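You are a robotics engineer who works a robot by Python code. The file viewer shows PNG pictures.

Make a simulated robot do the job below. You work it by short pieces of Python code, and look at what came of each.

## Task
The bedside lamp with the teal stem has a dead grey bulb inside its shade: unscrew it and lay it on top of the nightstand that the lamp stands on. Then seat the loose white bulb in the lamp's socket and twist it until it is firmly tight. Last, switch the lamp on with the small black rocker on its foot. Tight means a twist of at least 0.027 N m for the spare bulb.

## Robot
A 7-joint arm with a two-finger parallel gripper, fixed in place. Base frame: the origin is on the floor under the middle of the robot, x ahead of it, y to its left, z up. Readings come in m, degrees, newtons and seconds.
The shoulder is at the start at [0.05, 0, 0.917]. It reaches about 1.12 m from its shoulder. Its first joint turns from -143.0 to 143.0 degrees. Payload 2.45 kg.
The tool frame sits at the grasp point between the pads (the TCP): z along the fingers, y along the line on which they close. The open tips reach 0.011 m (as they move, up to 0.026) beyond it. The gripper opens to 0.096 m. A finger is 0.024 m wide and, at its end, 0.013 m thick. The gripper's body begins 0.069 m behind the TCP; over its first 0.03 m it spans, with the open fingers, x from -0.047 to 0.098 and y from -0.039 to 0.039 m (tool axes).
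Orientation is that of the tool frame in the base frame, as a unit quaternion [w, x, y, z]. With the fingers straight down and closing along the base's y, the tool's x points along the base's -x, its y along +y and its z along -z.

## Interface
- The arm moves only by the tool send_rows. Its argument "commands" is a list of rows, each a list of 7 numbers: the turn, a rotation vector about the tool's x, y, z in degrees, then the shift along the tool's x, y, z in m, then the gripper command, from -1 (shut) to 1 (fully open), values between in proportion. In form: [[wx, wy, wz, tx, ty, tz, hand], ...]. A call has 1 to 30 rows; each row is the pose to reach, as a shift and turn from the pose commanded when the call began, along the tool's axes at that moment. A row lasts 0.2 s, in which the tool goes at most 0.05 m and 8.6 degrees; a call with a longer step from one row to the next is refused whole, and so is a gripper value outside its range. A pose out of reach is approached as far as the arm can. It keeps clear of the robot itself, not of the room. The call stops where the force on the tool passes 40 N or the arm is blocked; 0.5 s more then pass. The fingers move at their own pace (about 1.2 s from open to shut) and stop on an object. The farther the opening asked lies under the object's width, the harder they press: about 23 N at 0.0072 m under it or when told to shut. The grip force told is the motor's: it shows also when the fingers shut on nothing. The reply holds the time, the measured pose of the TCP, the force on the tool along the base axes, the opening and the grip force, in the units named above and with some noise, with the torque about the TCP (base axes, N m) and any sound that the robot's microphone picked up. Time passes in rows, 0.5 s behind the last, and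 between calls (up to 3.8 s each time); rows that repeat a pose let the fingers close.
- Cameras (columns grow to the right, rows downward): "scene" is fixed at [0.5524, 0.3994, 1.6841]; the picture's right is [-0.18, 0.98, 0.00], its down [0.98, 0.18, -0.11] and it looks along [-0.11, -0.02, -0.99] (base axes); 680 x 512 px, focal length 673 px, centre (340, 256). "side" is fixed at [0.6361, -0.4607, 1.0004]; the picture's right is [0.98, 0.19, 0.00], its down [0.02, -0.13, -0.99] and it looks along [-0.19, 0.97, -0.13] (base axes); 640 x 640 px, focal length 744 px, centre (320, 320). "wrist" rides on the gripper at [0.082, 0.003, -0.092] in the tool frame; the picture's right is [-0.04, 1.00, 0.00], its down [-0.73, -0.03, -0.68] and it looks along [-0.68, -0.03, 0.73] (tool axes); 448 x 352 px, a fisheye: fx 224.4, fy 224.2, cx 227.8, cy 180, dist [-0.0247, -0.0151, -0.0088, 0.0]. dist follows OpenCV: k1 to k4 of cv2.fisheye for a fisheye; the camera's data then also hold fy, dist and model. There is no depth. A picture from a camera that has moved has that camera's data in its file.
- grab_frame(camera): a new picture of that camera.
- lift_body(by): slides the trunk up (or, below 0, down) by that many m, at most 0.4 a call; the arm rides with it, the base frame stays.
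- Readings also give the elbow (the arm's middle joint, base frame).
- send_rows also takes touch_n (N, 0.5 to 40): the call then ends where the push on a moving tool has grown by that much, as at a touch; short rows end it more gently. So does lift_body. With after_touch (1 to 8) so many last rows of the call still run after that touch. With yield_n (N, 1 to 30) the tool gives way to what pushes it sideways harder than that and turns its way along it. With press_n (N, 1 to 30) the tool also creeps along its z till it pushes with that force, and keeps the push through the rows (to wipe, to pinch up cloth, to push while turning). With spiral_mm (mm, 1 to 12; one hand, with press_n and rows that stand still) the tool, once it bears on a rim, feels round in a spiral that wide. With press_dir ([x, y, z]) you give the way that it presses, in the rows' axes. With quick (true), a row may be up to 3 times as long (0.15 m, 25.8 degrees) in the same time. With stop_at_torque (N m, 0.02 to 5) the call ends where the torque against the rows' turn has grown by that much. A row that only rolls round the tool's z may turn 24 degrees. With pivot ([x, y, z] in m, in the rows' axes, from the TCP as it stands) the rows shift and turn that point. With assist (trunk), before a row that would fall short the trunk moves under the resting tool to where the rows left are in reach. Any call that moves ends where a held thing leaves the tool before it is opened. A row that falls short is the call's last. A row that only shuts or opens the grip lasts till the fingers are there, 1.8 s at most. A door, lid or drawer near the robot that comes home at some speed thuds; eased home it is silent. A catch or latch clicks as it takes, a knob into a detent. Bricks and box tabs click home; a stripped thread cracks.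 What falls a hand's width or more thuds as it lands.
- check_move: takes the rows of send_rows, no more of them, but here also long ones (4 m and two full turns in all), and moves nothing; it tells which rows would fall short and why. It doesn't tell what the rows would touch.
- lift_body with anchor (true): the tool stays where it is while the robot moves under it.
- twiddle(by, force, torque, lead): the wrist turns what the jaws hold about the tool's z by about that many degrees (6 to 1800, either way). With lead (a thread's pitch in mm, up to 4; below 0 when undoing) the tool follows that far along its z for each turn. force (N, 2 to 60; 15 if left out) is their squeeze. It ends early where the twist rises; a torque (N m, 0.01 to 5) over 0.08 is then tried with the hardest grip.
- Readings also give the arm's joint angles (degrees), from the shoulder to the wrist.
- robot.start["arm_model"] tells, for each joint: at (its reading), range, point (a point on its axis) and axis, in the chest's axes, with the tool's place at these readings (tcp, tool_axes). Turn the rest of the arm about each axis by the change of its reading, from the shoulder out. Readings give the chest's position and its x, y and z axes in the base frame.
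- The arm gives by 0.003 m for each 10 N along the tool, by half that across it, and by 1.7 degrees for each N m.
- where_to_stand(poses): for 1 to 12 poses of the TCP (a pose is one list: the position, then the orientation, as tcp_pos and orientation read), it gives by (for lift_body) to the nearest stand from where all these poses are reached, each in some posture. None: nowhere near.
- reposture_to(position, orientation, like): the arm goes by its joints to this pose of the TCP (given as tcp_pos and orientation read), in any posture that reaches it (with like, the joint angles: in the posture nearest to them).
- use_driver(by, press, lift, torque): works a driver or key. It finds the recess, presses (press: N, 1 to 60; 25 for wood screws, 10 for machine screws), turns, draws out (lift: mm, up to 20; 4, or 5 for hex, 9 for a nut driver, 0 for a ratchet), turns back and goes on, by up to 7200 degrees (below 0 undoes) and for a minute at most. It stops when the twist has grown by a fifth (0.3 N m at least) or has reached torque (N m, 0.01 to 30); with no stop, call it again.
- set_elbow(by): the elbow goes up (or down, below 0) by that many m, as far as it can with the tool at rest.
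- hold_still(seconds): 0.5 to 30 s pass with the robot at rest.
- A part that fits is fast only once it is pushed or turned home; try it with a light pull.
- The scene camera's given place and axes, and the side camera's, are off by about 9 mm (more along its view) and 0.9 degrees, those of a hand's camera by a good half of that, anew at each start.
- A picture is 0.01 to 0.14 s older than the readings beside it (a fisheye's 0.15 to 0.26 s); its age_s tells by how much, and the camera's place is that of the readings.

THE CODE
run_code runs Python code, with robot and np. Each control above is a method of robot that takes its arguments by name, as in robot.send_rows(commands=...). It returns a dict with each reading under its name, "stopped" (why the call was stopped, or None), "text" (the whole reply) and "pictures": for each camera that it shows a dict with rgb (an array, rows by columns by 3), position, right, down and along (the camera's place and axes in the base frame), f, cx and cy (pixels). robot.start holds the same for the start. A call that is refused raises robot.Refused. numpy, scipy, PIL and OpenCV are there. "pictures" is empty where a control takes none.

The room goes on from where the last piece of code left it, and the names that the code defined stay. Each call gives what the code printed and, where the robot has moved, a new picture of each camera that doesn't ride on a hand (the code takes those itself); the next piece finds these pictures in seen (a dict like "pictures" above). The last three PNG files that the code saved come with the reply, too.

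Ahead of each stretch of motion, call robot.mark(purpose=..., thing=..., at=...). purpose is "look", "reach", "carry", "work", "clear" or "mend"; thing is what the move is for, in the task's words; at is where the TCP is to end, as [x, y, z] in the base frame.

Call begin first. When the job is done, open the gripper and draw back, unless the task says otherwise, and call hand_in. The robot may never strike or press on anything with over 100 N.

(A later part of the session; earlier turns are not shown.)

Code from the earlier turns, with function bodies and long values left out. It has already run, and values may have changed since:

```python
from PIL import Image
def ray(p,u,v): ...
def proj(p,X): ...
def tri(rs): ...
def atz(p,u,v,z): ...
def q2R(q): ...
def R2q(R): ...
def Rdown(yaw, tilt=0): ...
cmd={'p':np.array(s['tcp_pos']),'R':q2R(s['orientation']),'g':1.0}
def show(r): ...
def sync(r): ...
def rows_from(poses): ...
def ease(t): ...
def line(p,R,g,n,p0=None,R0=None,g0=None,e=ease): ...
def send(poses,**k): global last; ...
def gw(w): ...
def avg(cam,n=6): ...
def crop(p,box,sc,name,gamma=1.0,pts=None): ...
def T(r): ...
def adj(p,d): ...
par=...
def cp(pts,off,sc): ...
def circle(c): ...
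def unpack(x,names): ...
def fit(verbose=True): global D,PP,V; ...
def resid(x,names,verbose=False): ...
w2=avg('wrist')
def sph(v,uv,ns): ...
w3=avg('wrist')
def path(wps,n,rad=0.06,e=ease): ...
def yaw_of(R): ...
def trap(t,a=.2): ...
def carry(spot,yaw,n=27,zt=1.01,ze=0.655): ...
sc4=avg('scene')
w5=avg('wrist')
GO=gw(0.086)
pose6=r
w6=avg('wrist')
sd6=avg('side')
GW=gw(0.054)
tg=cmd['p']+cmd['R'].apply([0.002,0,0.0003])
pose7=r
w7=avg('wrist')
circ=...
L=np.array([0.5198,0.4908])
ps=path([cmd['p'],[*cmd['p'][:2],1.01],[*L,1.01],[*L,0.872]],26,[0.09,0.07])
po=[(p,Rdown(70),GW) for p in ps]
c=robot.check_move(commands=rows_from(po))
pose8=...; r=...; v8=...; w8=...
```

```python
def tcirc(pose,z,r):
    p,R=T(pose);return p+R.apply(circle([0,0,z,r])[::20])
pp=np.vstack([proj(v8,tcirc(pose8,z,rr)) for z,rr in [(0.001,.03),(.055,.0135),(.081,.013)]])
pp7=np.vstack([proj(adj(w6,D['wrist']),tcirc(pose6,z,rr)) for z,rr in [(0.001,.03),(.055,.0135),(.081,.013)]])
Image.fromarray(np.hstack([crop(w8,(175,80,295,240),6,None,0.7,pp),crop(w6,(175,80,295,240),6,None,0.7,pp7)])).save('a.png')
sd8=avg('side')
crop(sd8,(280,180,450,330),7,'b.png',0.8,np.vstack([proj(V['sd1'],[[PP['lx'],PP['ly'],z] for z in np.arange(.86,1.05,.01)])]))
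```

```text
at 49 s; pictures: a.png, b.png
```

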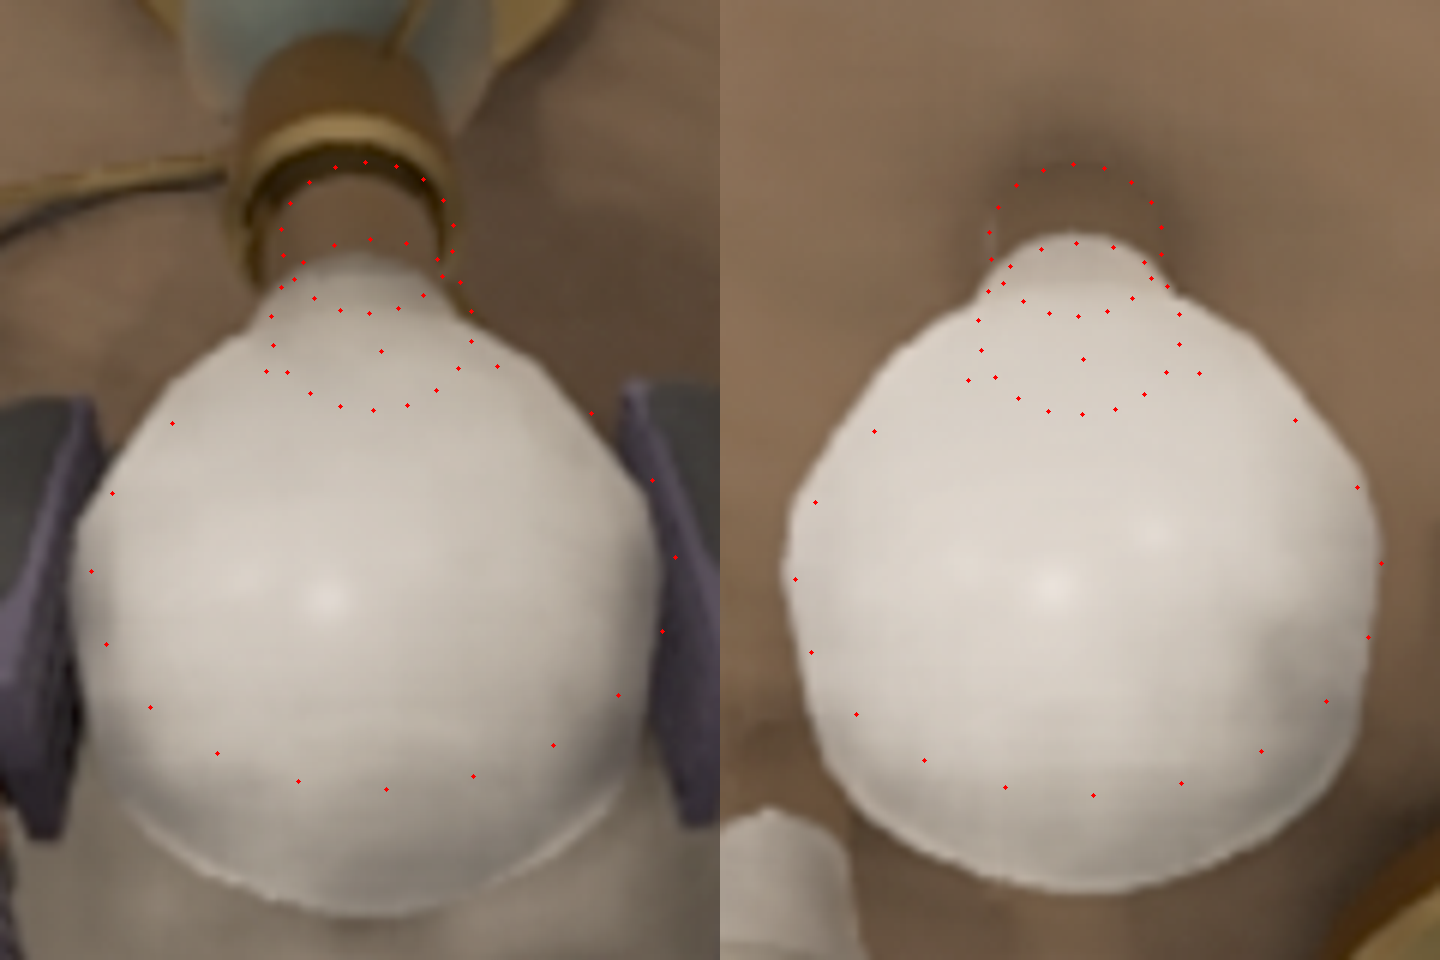

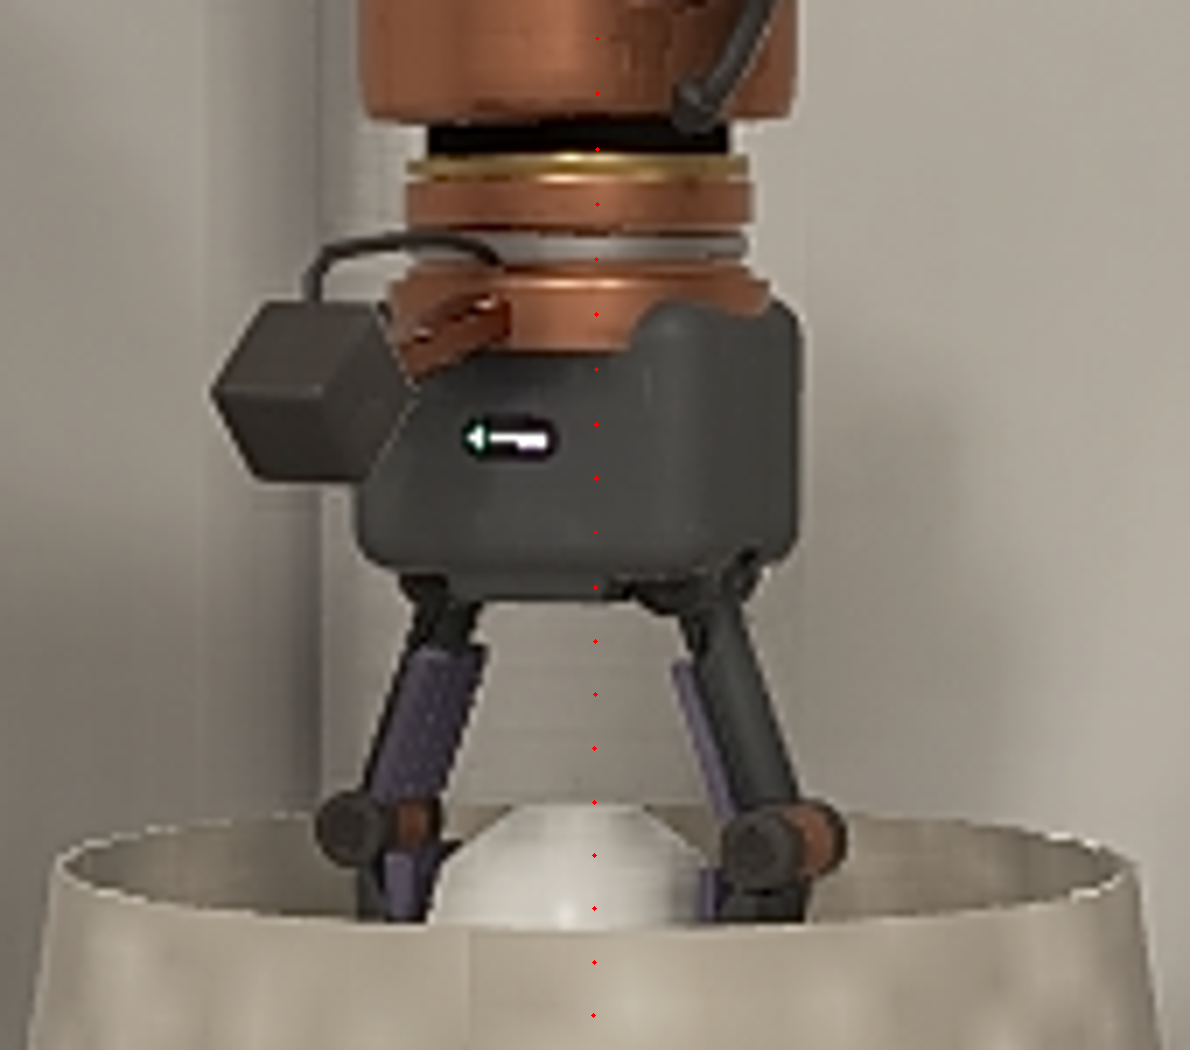

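```python
sync(pose8)
p0=cmd['p'].copy();d=np.array([0.0022,0.0009,0])
po=[(p0+d*min(1,i/2)+[0,0,-0.0028*i+0.001],cmd['R'],GW) for i in range(1,15)]
r=send(po,touch_n=3);pose9=r
w9=avg('wrist');sd9=avg('side')
Image.fromarray(np.hstack([crop(w9,(175,80,295,240),6,None,0.7),crop(w2,(175,80,295,240),6,None,0.7)])).save('a.png')
crop(sd9,(280,200,450,330),7,'b.png',0.8,np.vstack([proj(V['sd1'],[[PP['lx'],PP['ly'],z] for z in np.arange(.86,1.05,.01)])]))
print(w9['position'],w2['position'])
```

```text
time_s: 51.0
tcp_pos: [0.5211, 0.492, 0.861]
orientation: [0.003, -0.573, 0.82, -0.001]
wrist_force: [-0.2, 0.4, 1.1]
ft_torque: [0.01, 0.01, 0.0]
width: 0.0587
grasp_force: 11.0
joint angles: [-38.0, 22.1, -6.0, 9.7, 4.9, 24.8, -22.3]
elbow: [0.3811, 0.334, 1.2169]
joints allow a turn about the tool's z of: [210.0, -160.0]
trunk travel left (down, up): [-0.578, 0.062]
chest position: [-0.0013, -0.0004, 1.0039]
chest axes: [[1.0, 0.0, 0.0], [0.0, 1.0, -0.0003], [0.0, 0.0003, 1.0]]
stopped in row 6: the force on the tool changed by as much as was asked; the commanded pose now lies on the row's line, as far along as the tool got
[0.4898 0.4155 0.9529] [0.4612 0.4362 0.9274]
at 51 s; pictures: scene, side, a.png, b.png
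```

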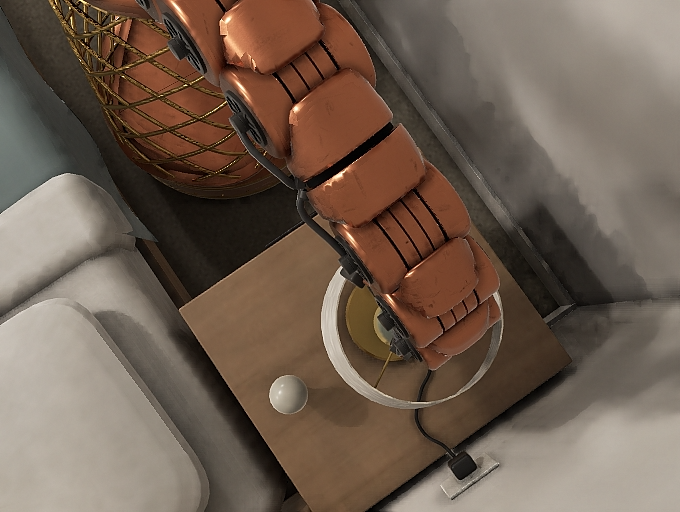

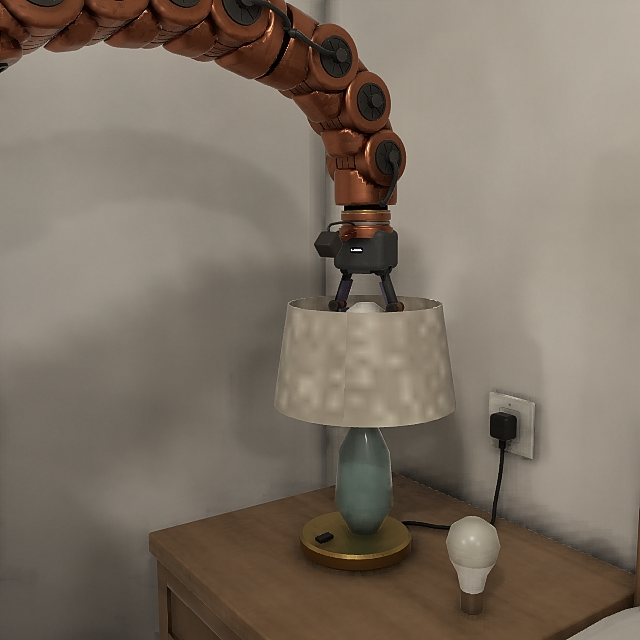

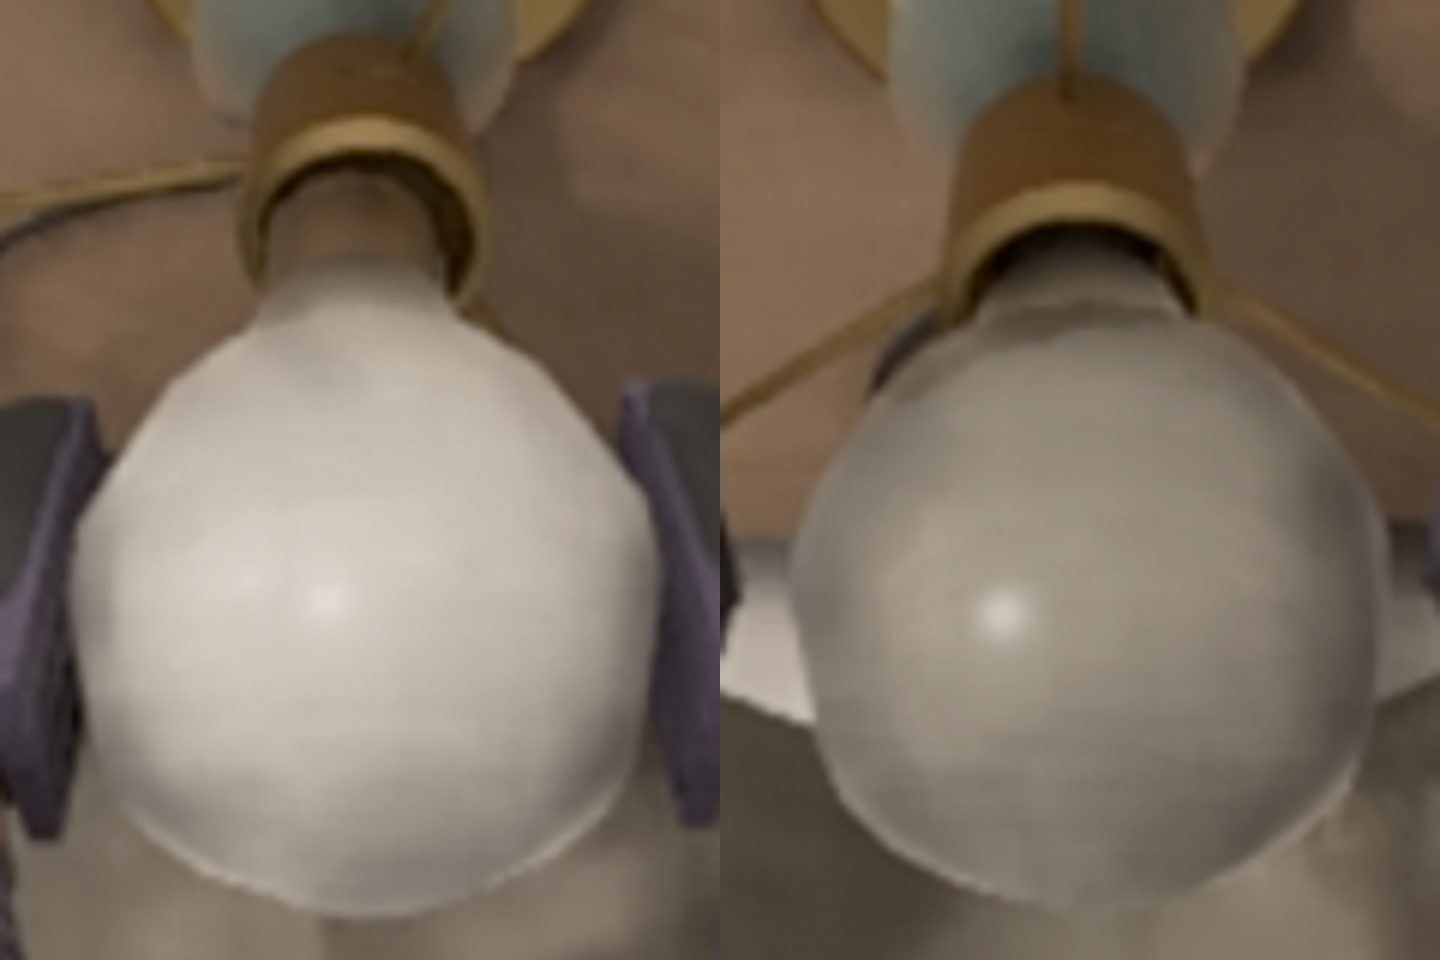

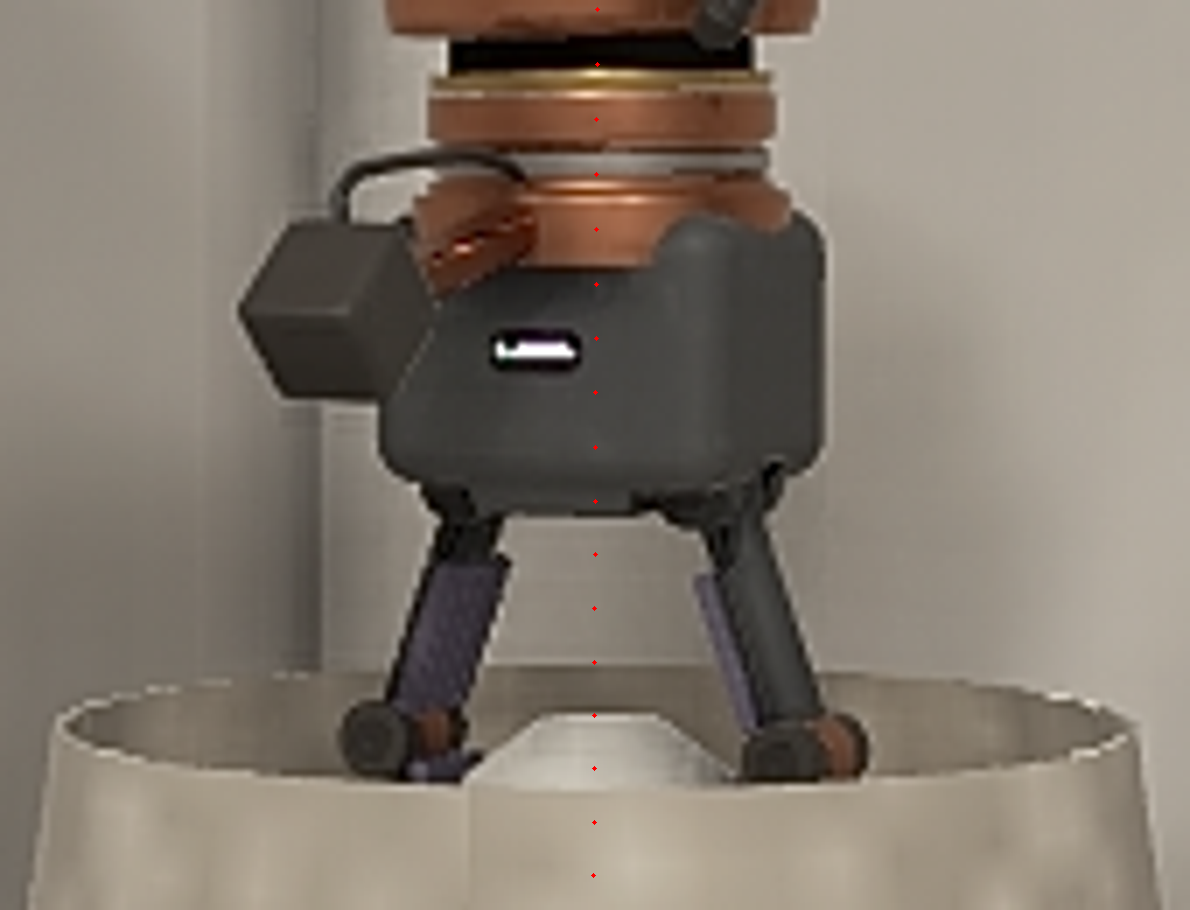

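```python
sync(pose9)
p0=cmd['p'].copy();d=cmd['R'].apply([0,0.0019,0])
po=[(p0+d*.6+[0,0,.0006],cmd['R'],GW),(p0+d+[0,0,.0003],cmd['R'],GW)]+[(p0+d+[0,0,-0.0025*i+.001],cmd['R'],GW) for i in range(1,12)]
r=send(po,touch_n=3);pose10=r
w10=avg('wrist');sd10=avg('side')
Image.fromarray(np.hstack([crop(w10,(175,80,295,240),6,None,0.7),crop(w3,(175,80,295,240),6,None,0.7)])).save('a.png')
crop(sd10,(280,200,450,330),7,'b.png',0.8,np.vstack([proj(V['sd1'],[[PP['lx'],PP['ly'],z] for z in np.arange(.86,1.05,.01)])]))
print(w10['position'])
```

```text
time_s: 52.5
tcp_pos: [0.5185, 0.4904, 0.8607]
orientation: [0.003, -0.573, 0.82, -0.001]
wrist_force: [-0.5, 0.2, 1.3]
ft_torque: [0.0, -0.04, -0.01]
width: 0.0587
grasp_force: 11.1
joint angles: [-38.0, 21.9, -6.1, 9.9, 5.0, 24.6, -22.2]
elbow: [0.3805, 0.3378, 1.2179]
joints allow a turn about the tool's z of: [210.0, -160.0]
trunk travel left (down, up): [-0.578, 0.062]
chest position: [-0.0013, -0.0004, 1.0039]
chest axes: [[1.0, 0.0, 0.0], [0.0, 1.0, -0.0003], [0.0, 0.0003, 1.0]]
stopped in row 5: the force on the tool changed by as much as was asked; the commanded pose now lies on the row's line, as far along as the tool got
[0.487  0.4154 0.9514]
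at 52 s; pictures: scene, side, a.png, b.png
```

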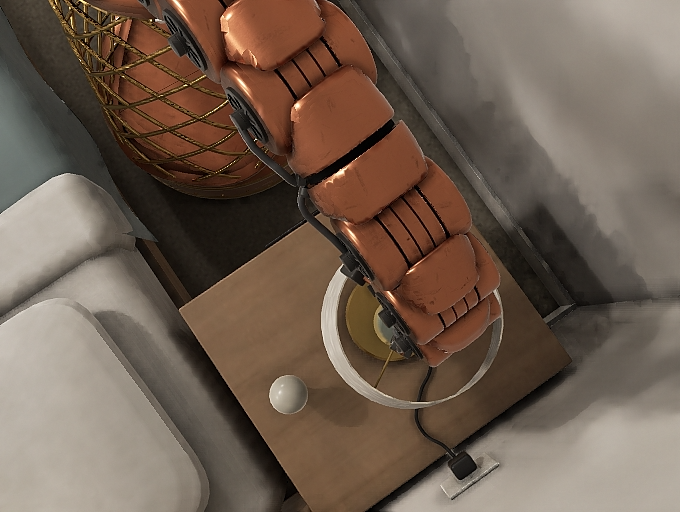

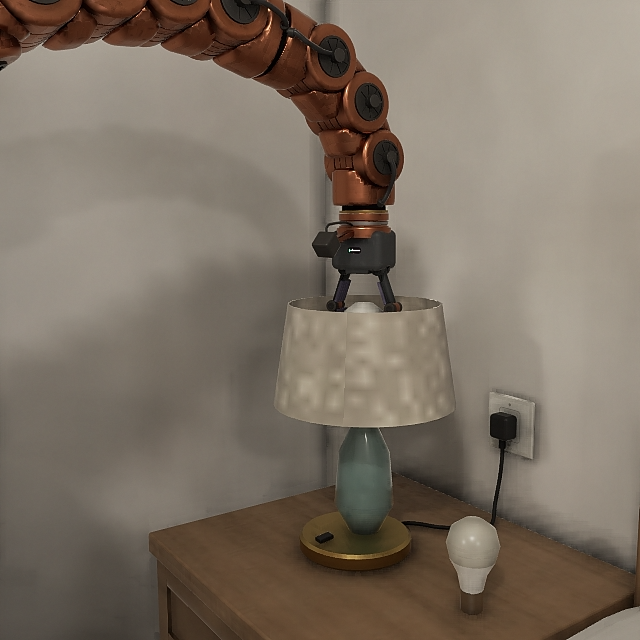

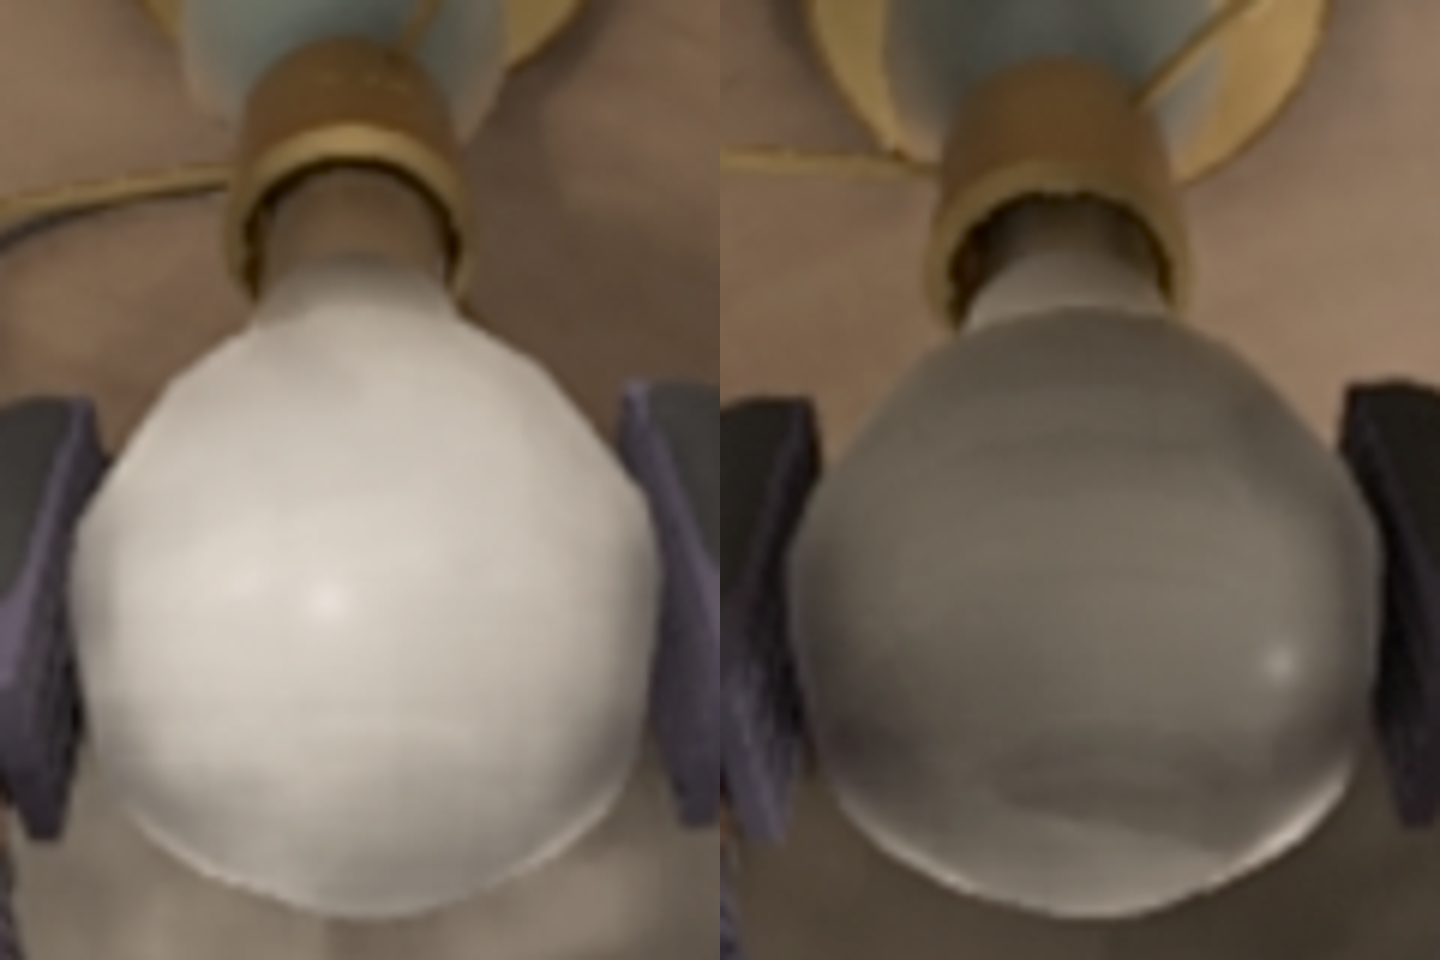

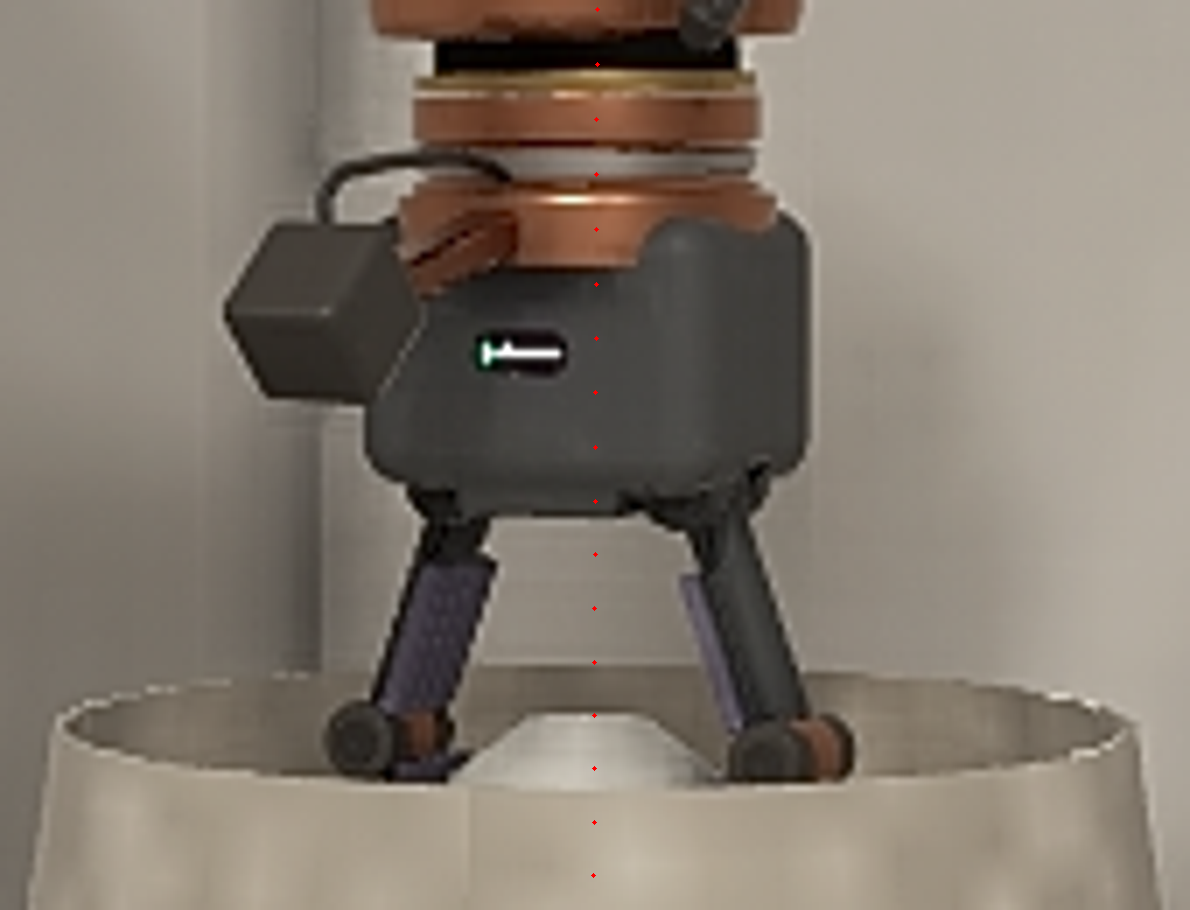

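```python
sync(pose10)
p0=cmd['p'].copy();d=cmd['R'].apply([-0.0021,0,0])
po=[(p0+d*.6+[0,0,.0006],cmd['R'],GW),(p0+d+[0,0,.0003],cmd['R'],GW)]+[(p0+d+[0,0,-0.0025*i+.001],cmd['R'],GW) for i in range(1,12)]
r=send(po,touch_n=3);pose11=r
w11=avg('wrist');sd11=avg('side')
Image.fromarray(np.hstack([crop(w11,(175,80,295,240),6,None,0.7),crop(w2,(175,80,295,240),6,None,0.7)])).save('a.png')
crop(sd11,(280,200,450,330),7,'b.png',0.8,np.vstack([proj(V['sd1'],[[PP['lx'],PP['ly'],z] for z in np.arange(.86,1.05,.01)])]))
print(w11['position'])
```

```text
time_s: 53.8
tcp_pos: [0.5188, 0.4935, 0.8611]
orientation: [0.002, -0.573, 0.82, 0.0]
wrist_force: [-0.1, 0.1, 0.5]
ft_torque: [0.05, -0.02, 0.01]
width: 0.0587
grasp_force: 10.5
joint angles: [-38.1, 22.0, -6.1, 9.7, 5.1, 24.8, -22.0]
elbow: [0.3784, 0.3378, 1.213]
joints allow a turn about the tool's z of: [210.0, -160.0]
trunk travel left (down, up): [-0.578, 0.062]
chest position: [-0.0013, -0.0005, 1.0039]
chest axes: [[1.0, 0.0, 0.0], [0.0, 1.0, -0.0002], [0.0, 0.0002, 1.0]]
stopped in row 4: the force on the tool changed by as much as was asked; the commanded pose now lies on the row's line, as far along as the tool got
[0.4863 0.4179 0.9519]
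at 54 s; pictures: scene, side, a.png, b.png
```

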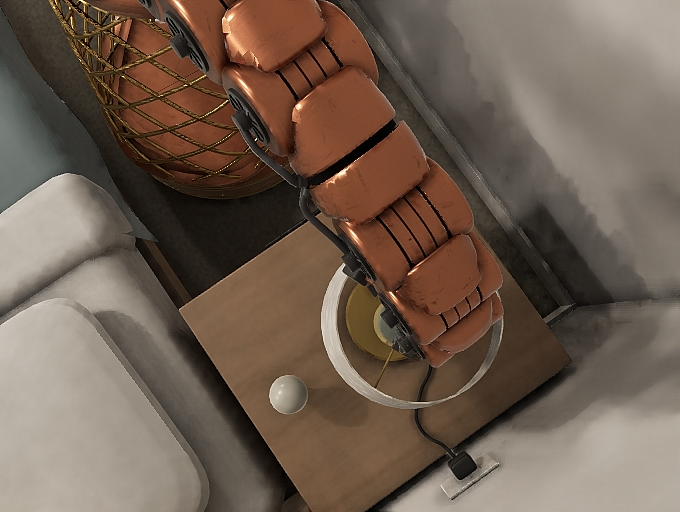

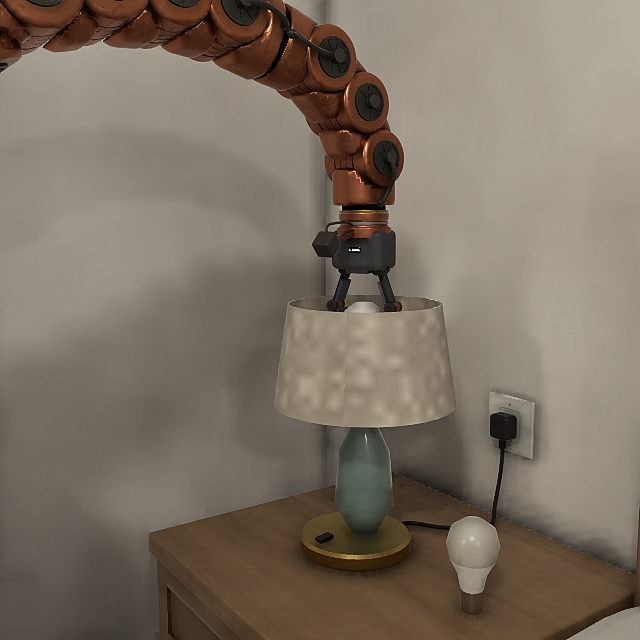

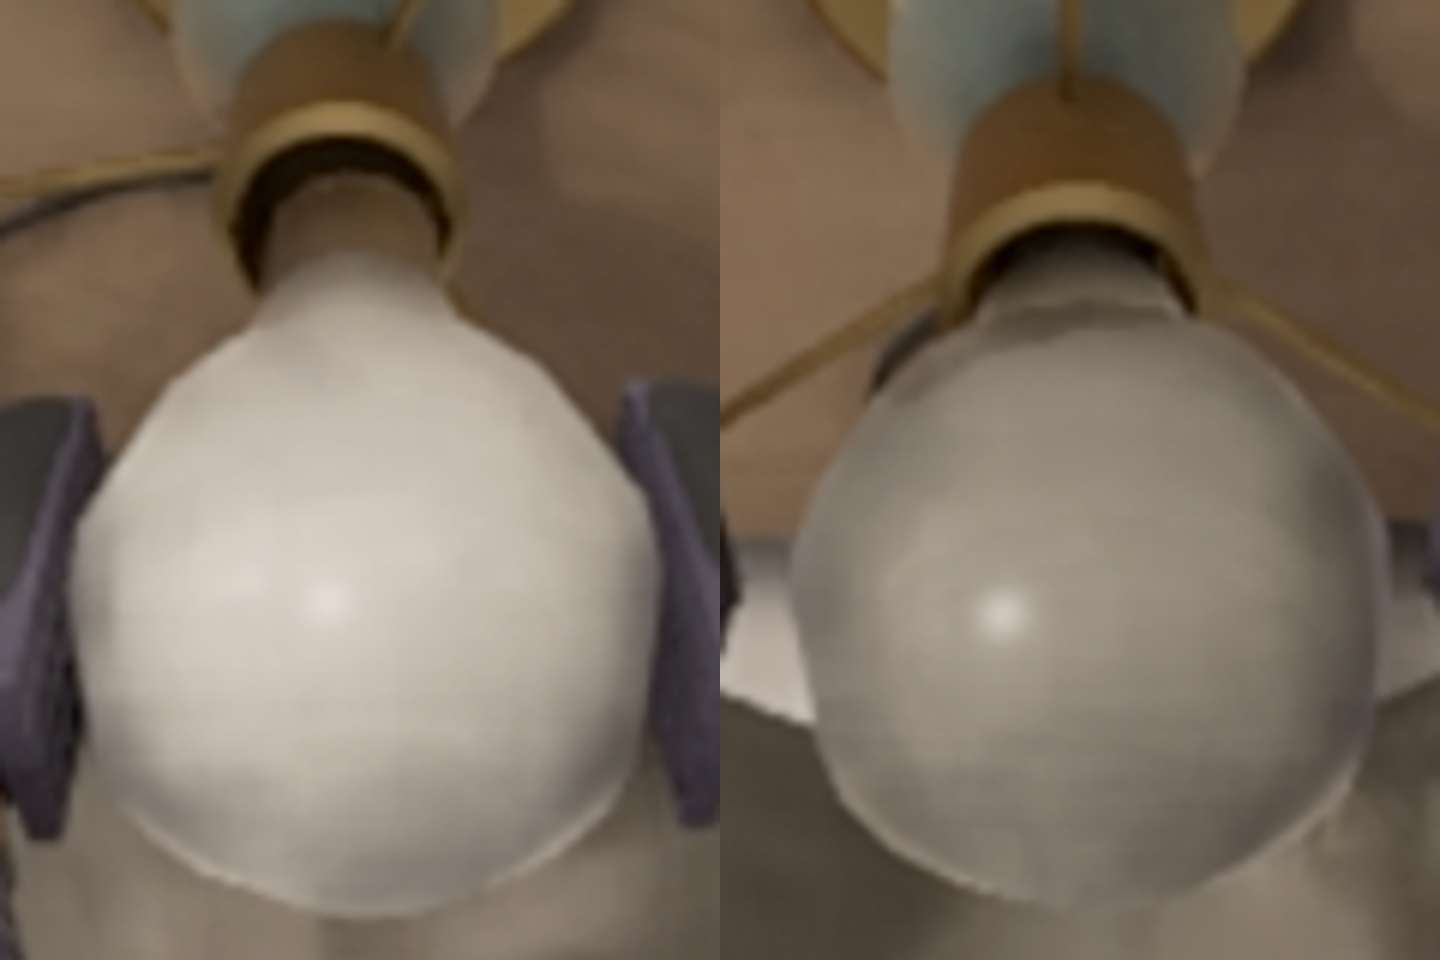

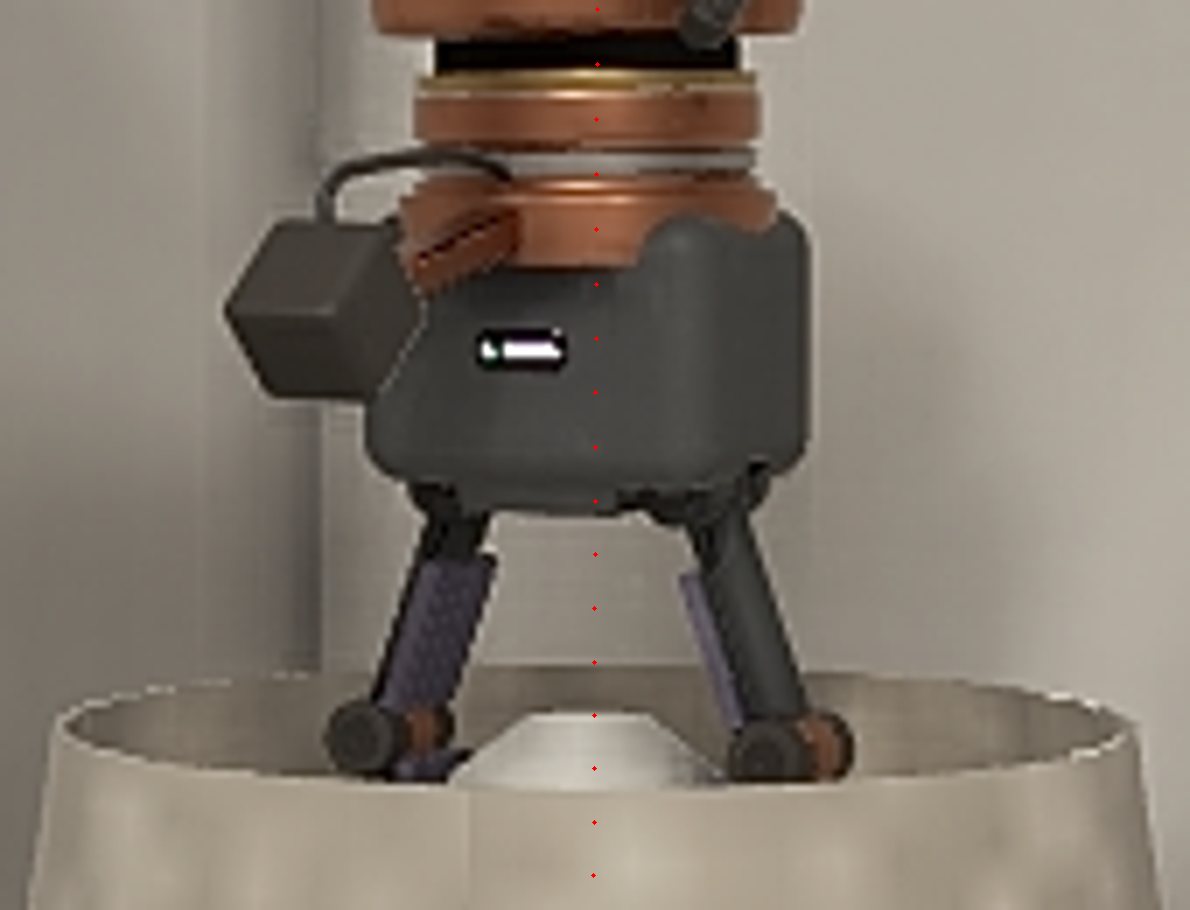

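```python
sync(pose11)
p0=cmd['p'].copy();d=cmd['R'].apply([0.0017,-0.0018,0])
po=[(p0+d*min(1,i/9),cmd['R'],GW) for i in range(1,21)]
r=send(po,press_n=2);pose12=r
w12=avg('wrist');sd12=avg('side')
Image.fromarray(np.hstack([crop(w12,(175,80,295,240),6,None,0.7),crop(w2,(175,80,295,240),6,None,0.7)])).save('a.png')
crop(sd12,(280,200,450,330),7,'b.png',0.8,np.vstack([proj(V['sd1'],[[PP['lx'],PP['ly'],z] for z in np.arange(.86,1.05,.01)])]))
print(w12['position'])
```

```text
time_s: 58.2
tcp_pos: [0.5188, 0.4923, 0.8506]
orientation: [0.001, -0.573, 0.82, -0.001]
wrist_force: [0.6, 0.5, -0.5]
mean force: [0.14, 0.07, -0.32]
ft_torque: [0.01, 0.02, 0.01]
width: 0.0587
grasp_force: 11.2
joint angles: [-37.9, 22.2, -6.2, 10.0, 5.0, 24.4, -22.1]
elbow: [0.3808, 0.3389, 1.2129]
joints allow a turn about the tool's z of: [210.0, -160.0]
trunk travel left (down, up): [-0.578, 0.062]
chest position: [-0.0013, -0.0004, 1.0039]
chest axes: [[1.0, 0.0, 0.0], [0.0, 1.0, -0.0003], [0.0, 0.0003, 1.0]]
[0.4855 0.4166 0.944 ]
at 58 s; pictures: scene, side, a.png, b.png
```

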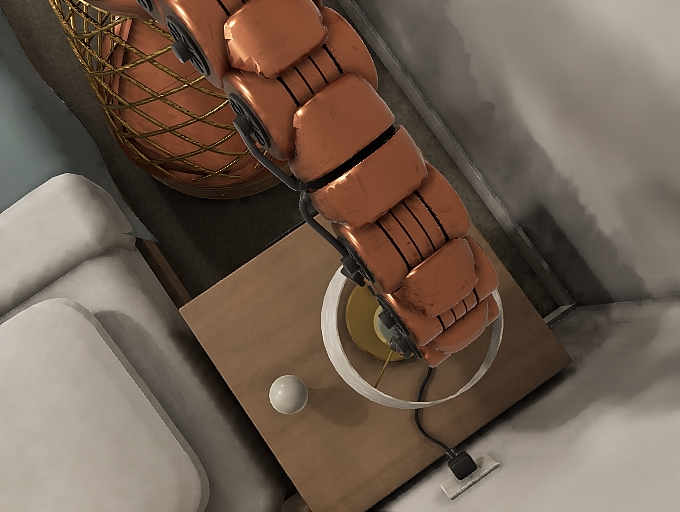

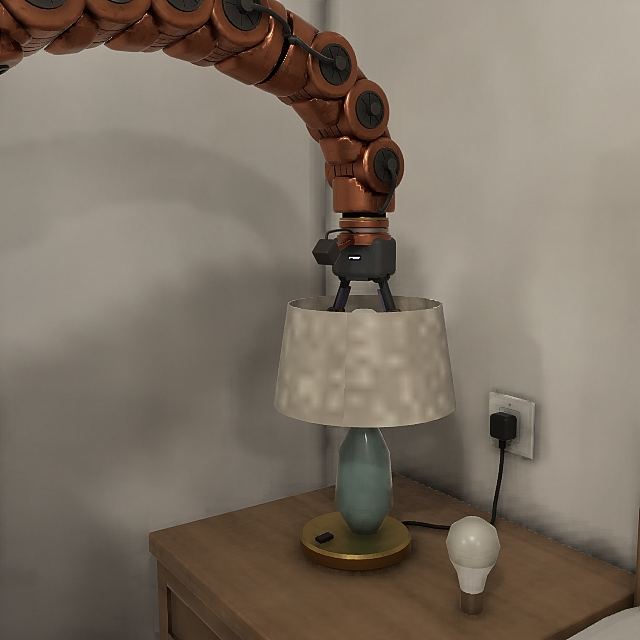

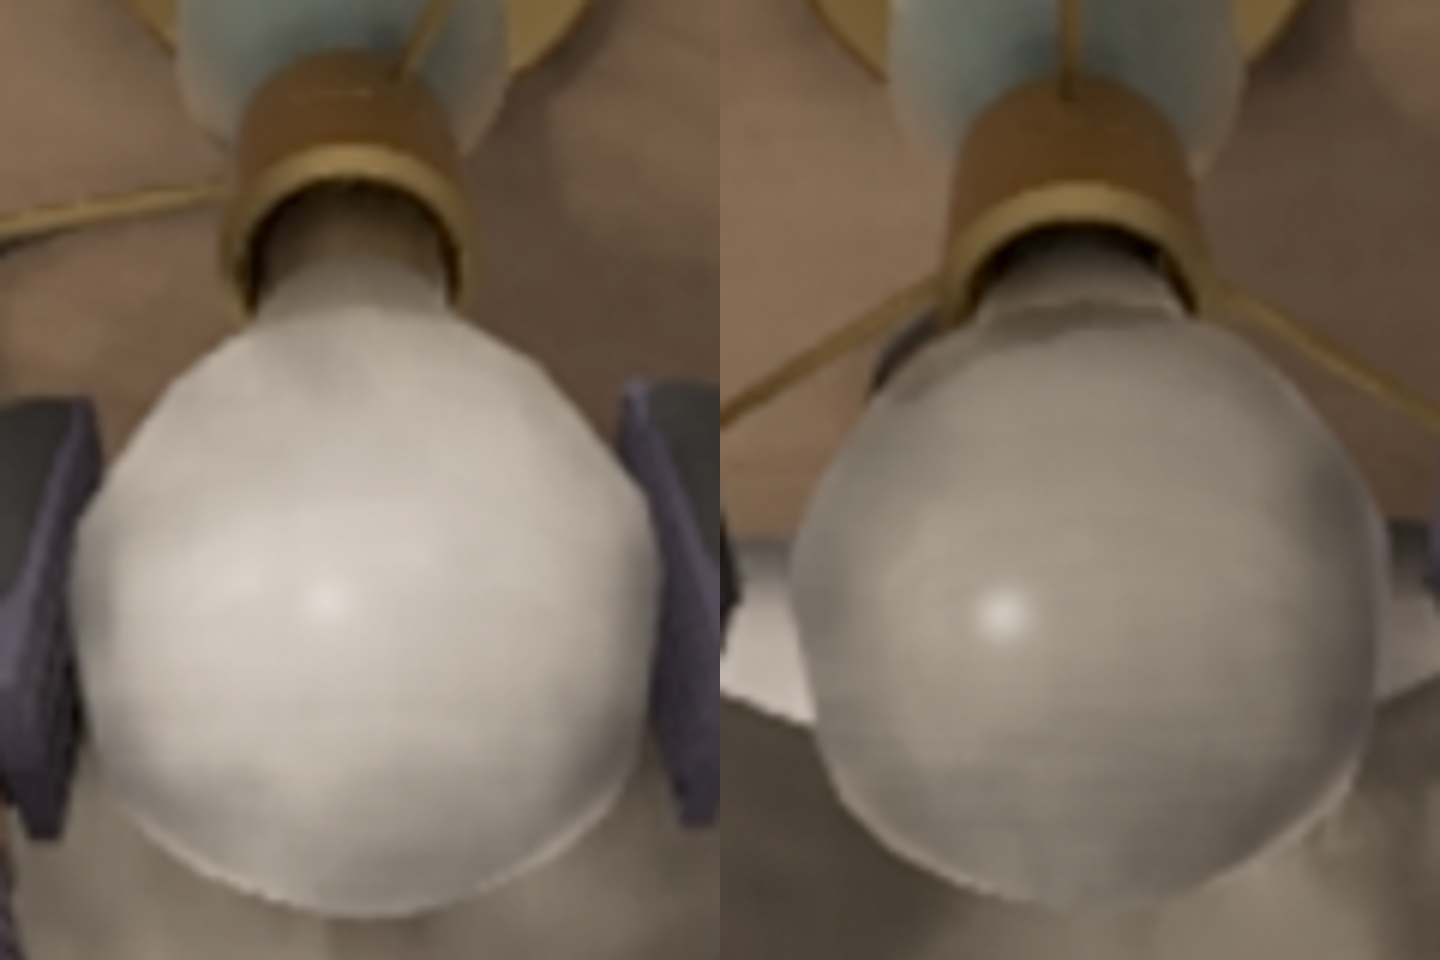

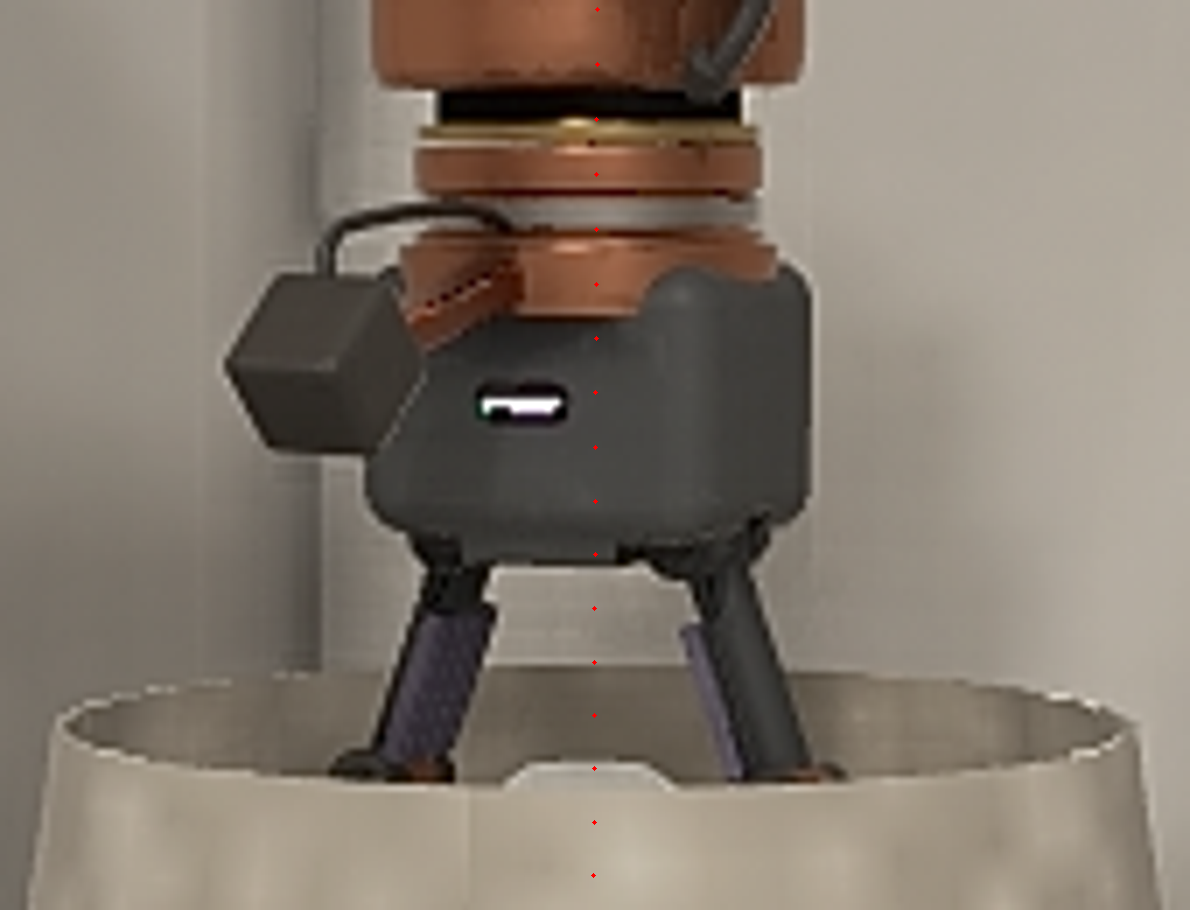

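```python
sync(pose12)
p0=cmd['p'].copy()
po=[(p0+[0,0,-0.002*i],cmd['R'],GW) for i in range(1,12)]
r=send(po,touch_n=3);pose13=r
w13=avg('wrist');sd13=avg('side')
Image.fromarray(np.hstack([crop(w13,(175,80,295,240),6,None,0.7),crop(w2,(175,80,295,240),6,None,0.7)])).save('a.png')
print(w13['position'])
```

```text
time_s: 60.2
tcp_pos: [0.5189, 0.4915, 0.8427]
orientation: [0.0, -0.573, 0.819, 0.0]
wrist_force: [3.7, -0.5, -2.0]
ft_torque: [0.0, 0.1, 0.0]
width: 0.0587
grasp_force: 10.2
joint angles: [-37.8, 22.5, -6.3, 10.0, 5.0, 24.0, -22.2]
elbow: [0.3825, 0.3399, 1.2045]
joints allow a turn about the tool's z of: [210.0, -160.0]
trunk travel left (down, up): [-0.578, 0.062]
chest position: [-0.0011, -0.0003, 1.0039]
chest axes: [[1.0, -0.0001, -0.0002], [0.0001, 1.0, -0.0004], [0.0002, 0.0004, 1.0]]
stopped in row 7: the force on the tool changed by as much as was asked; the commanded pose now lies on the row's line, as far along as the tool got
[0.4886 0.4162 0.9341]
at 60 s; pictures: scene, side, a.png
```

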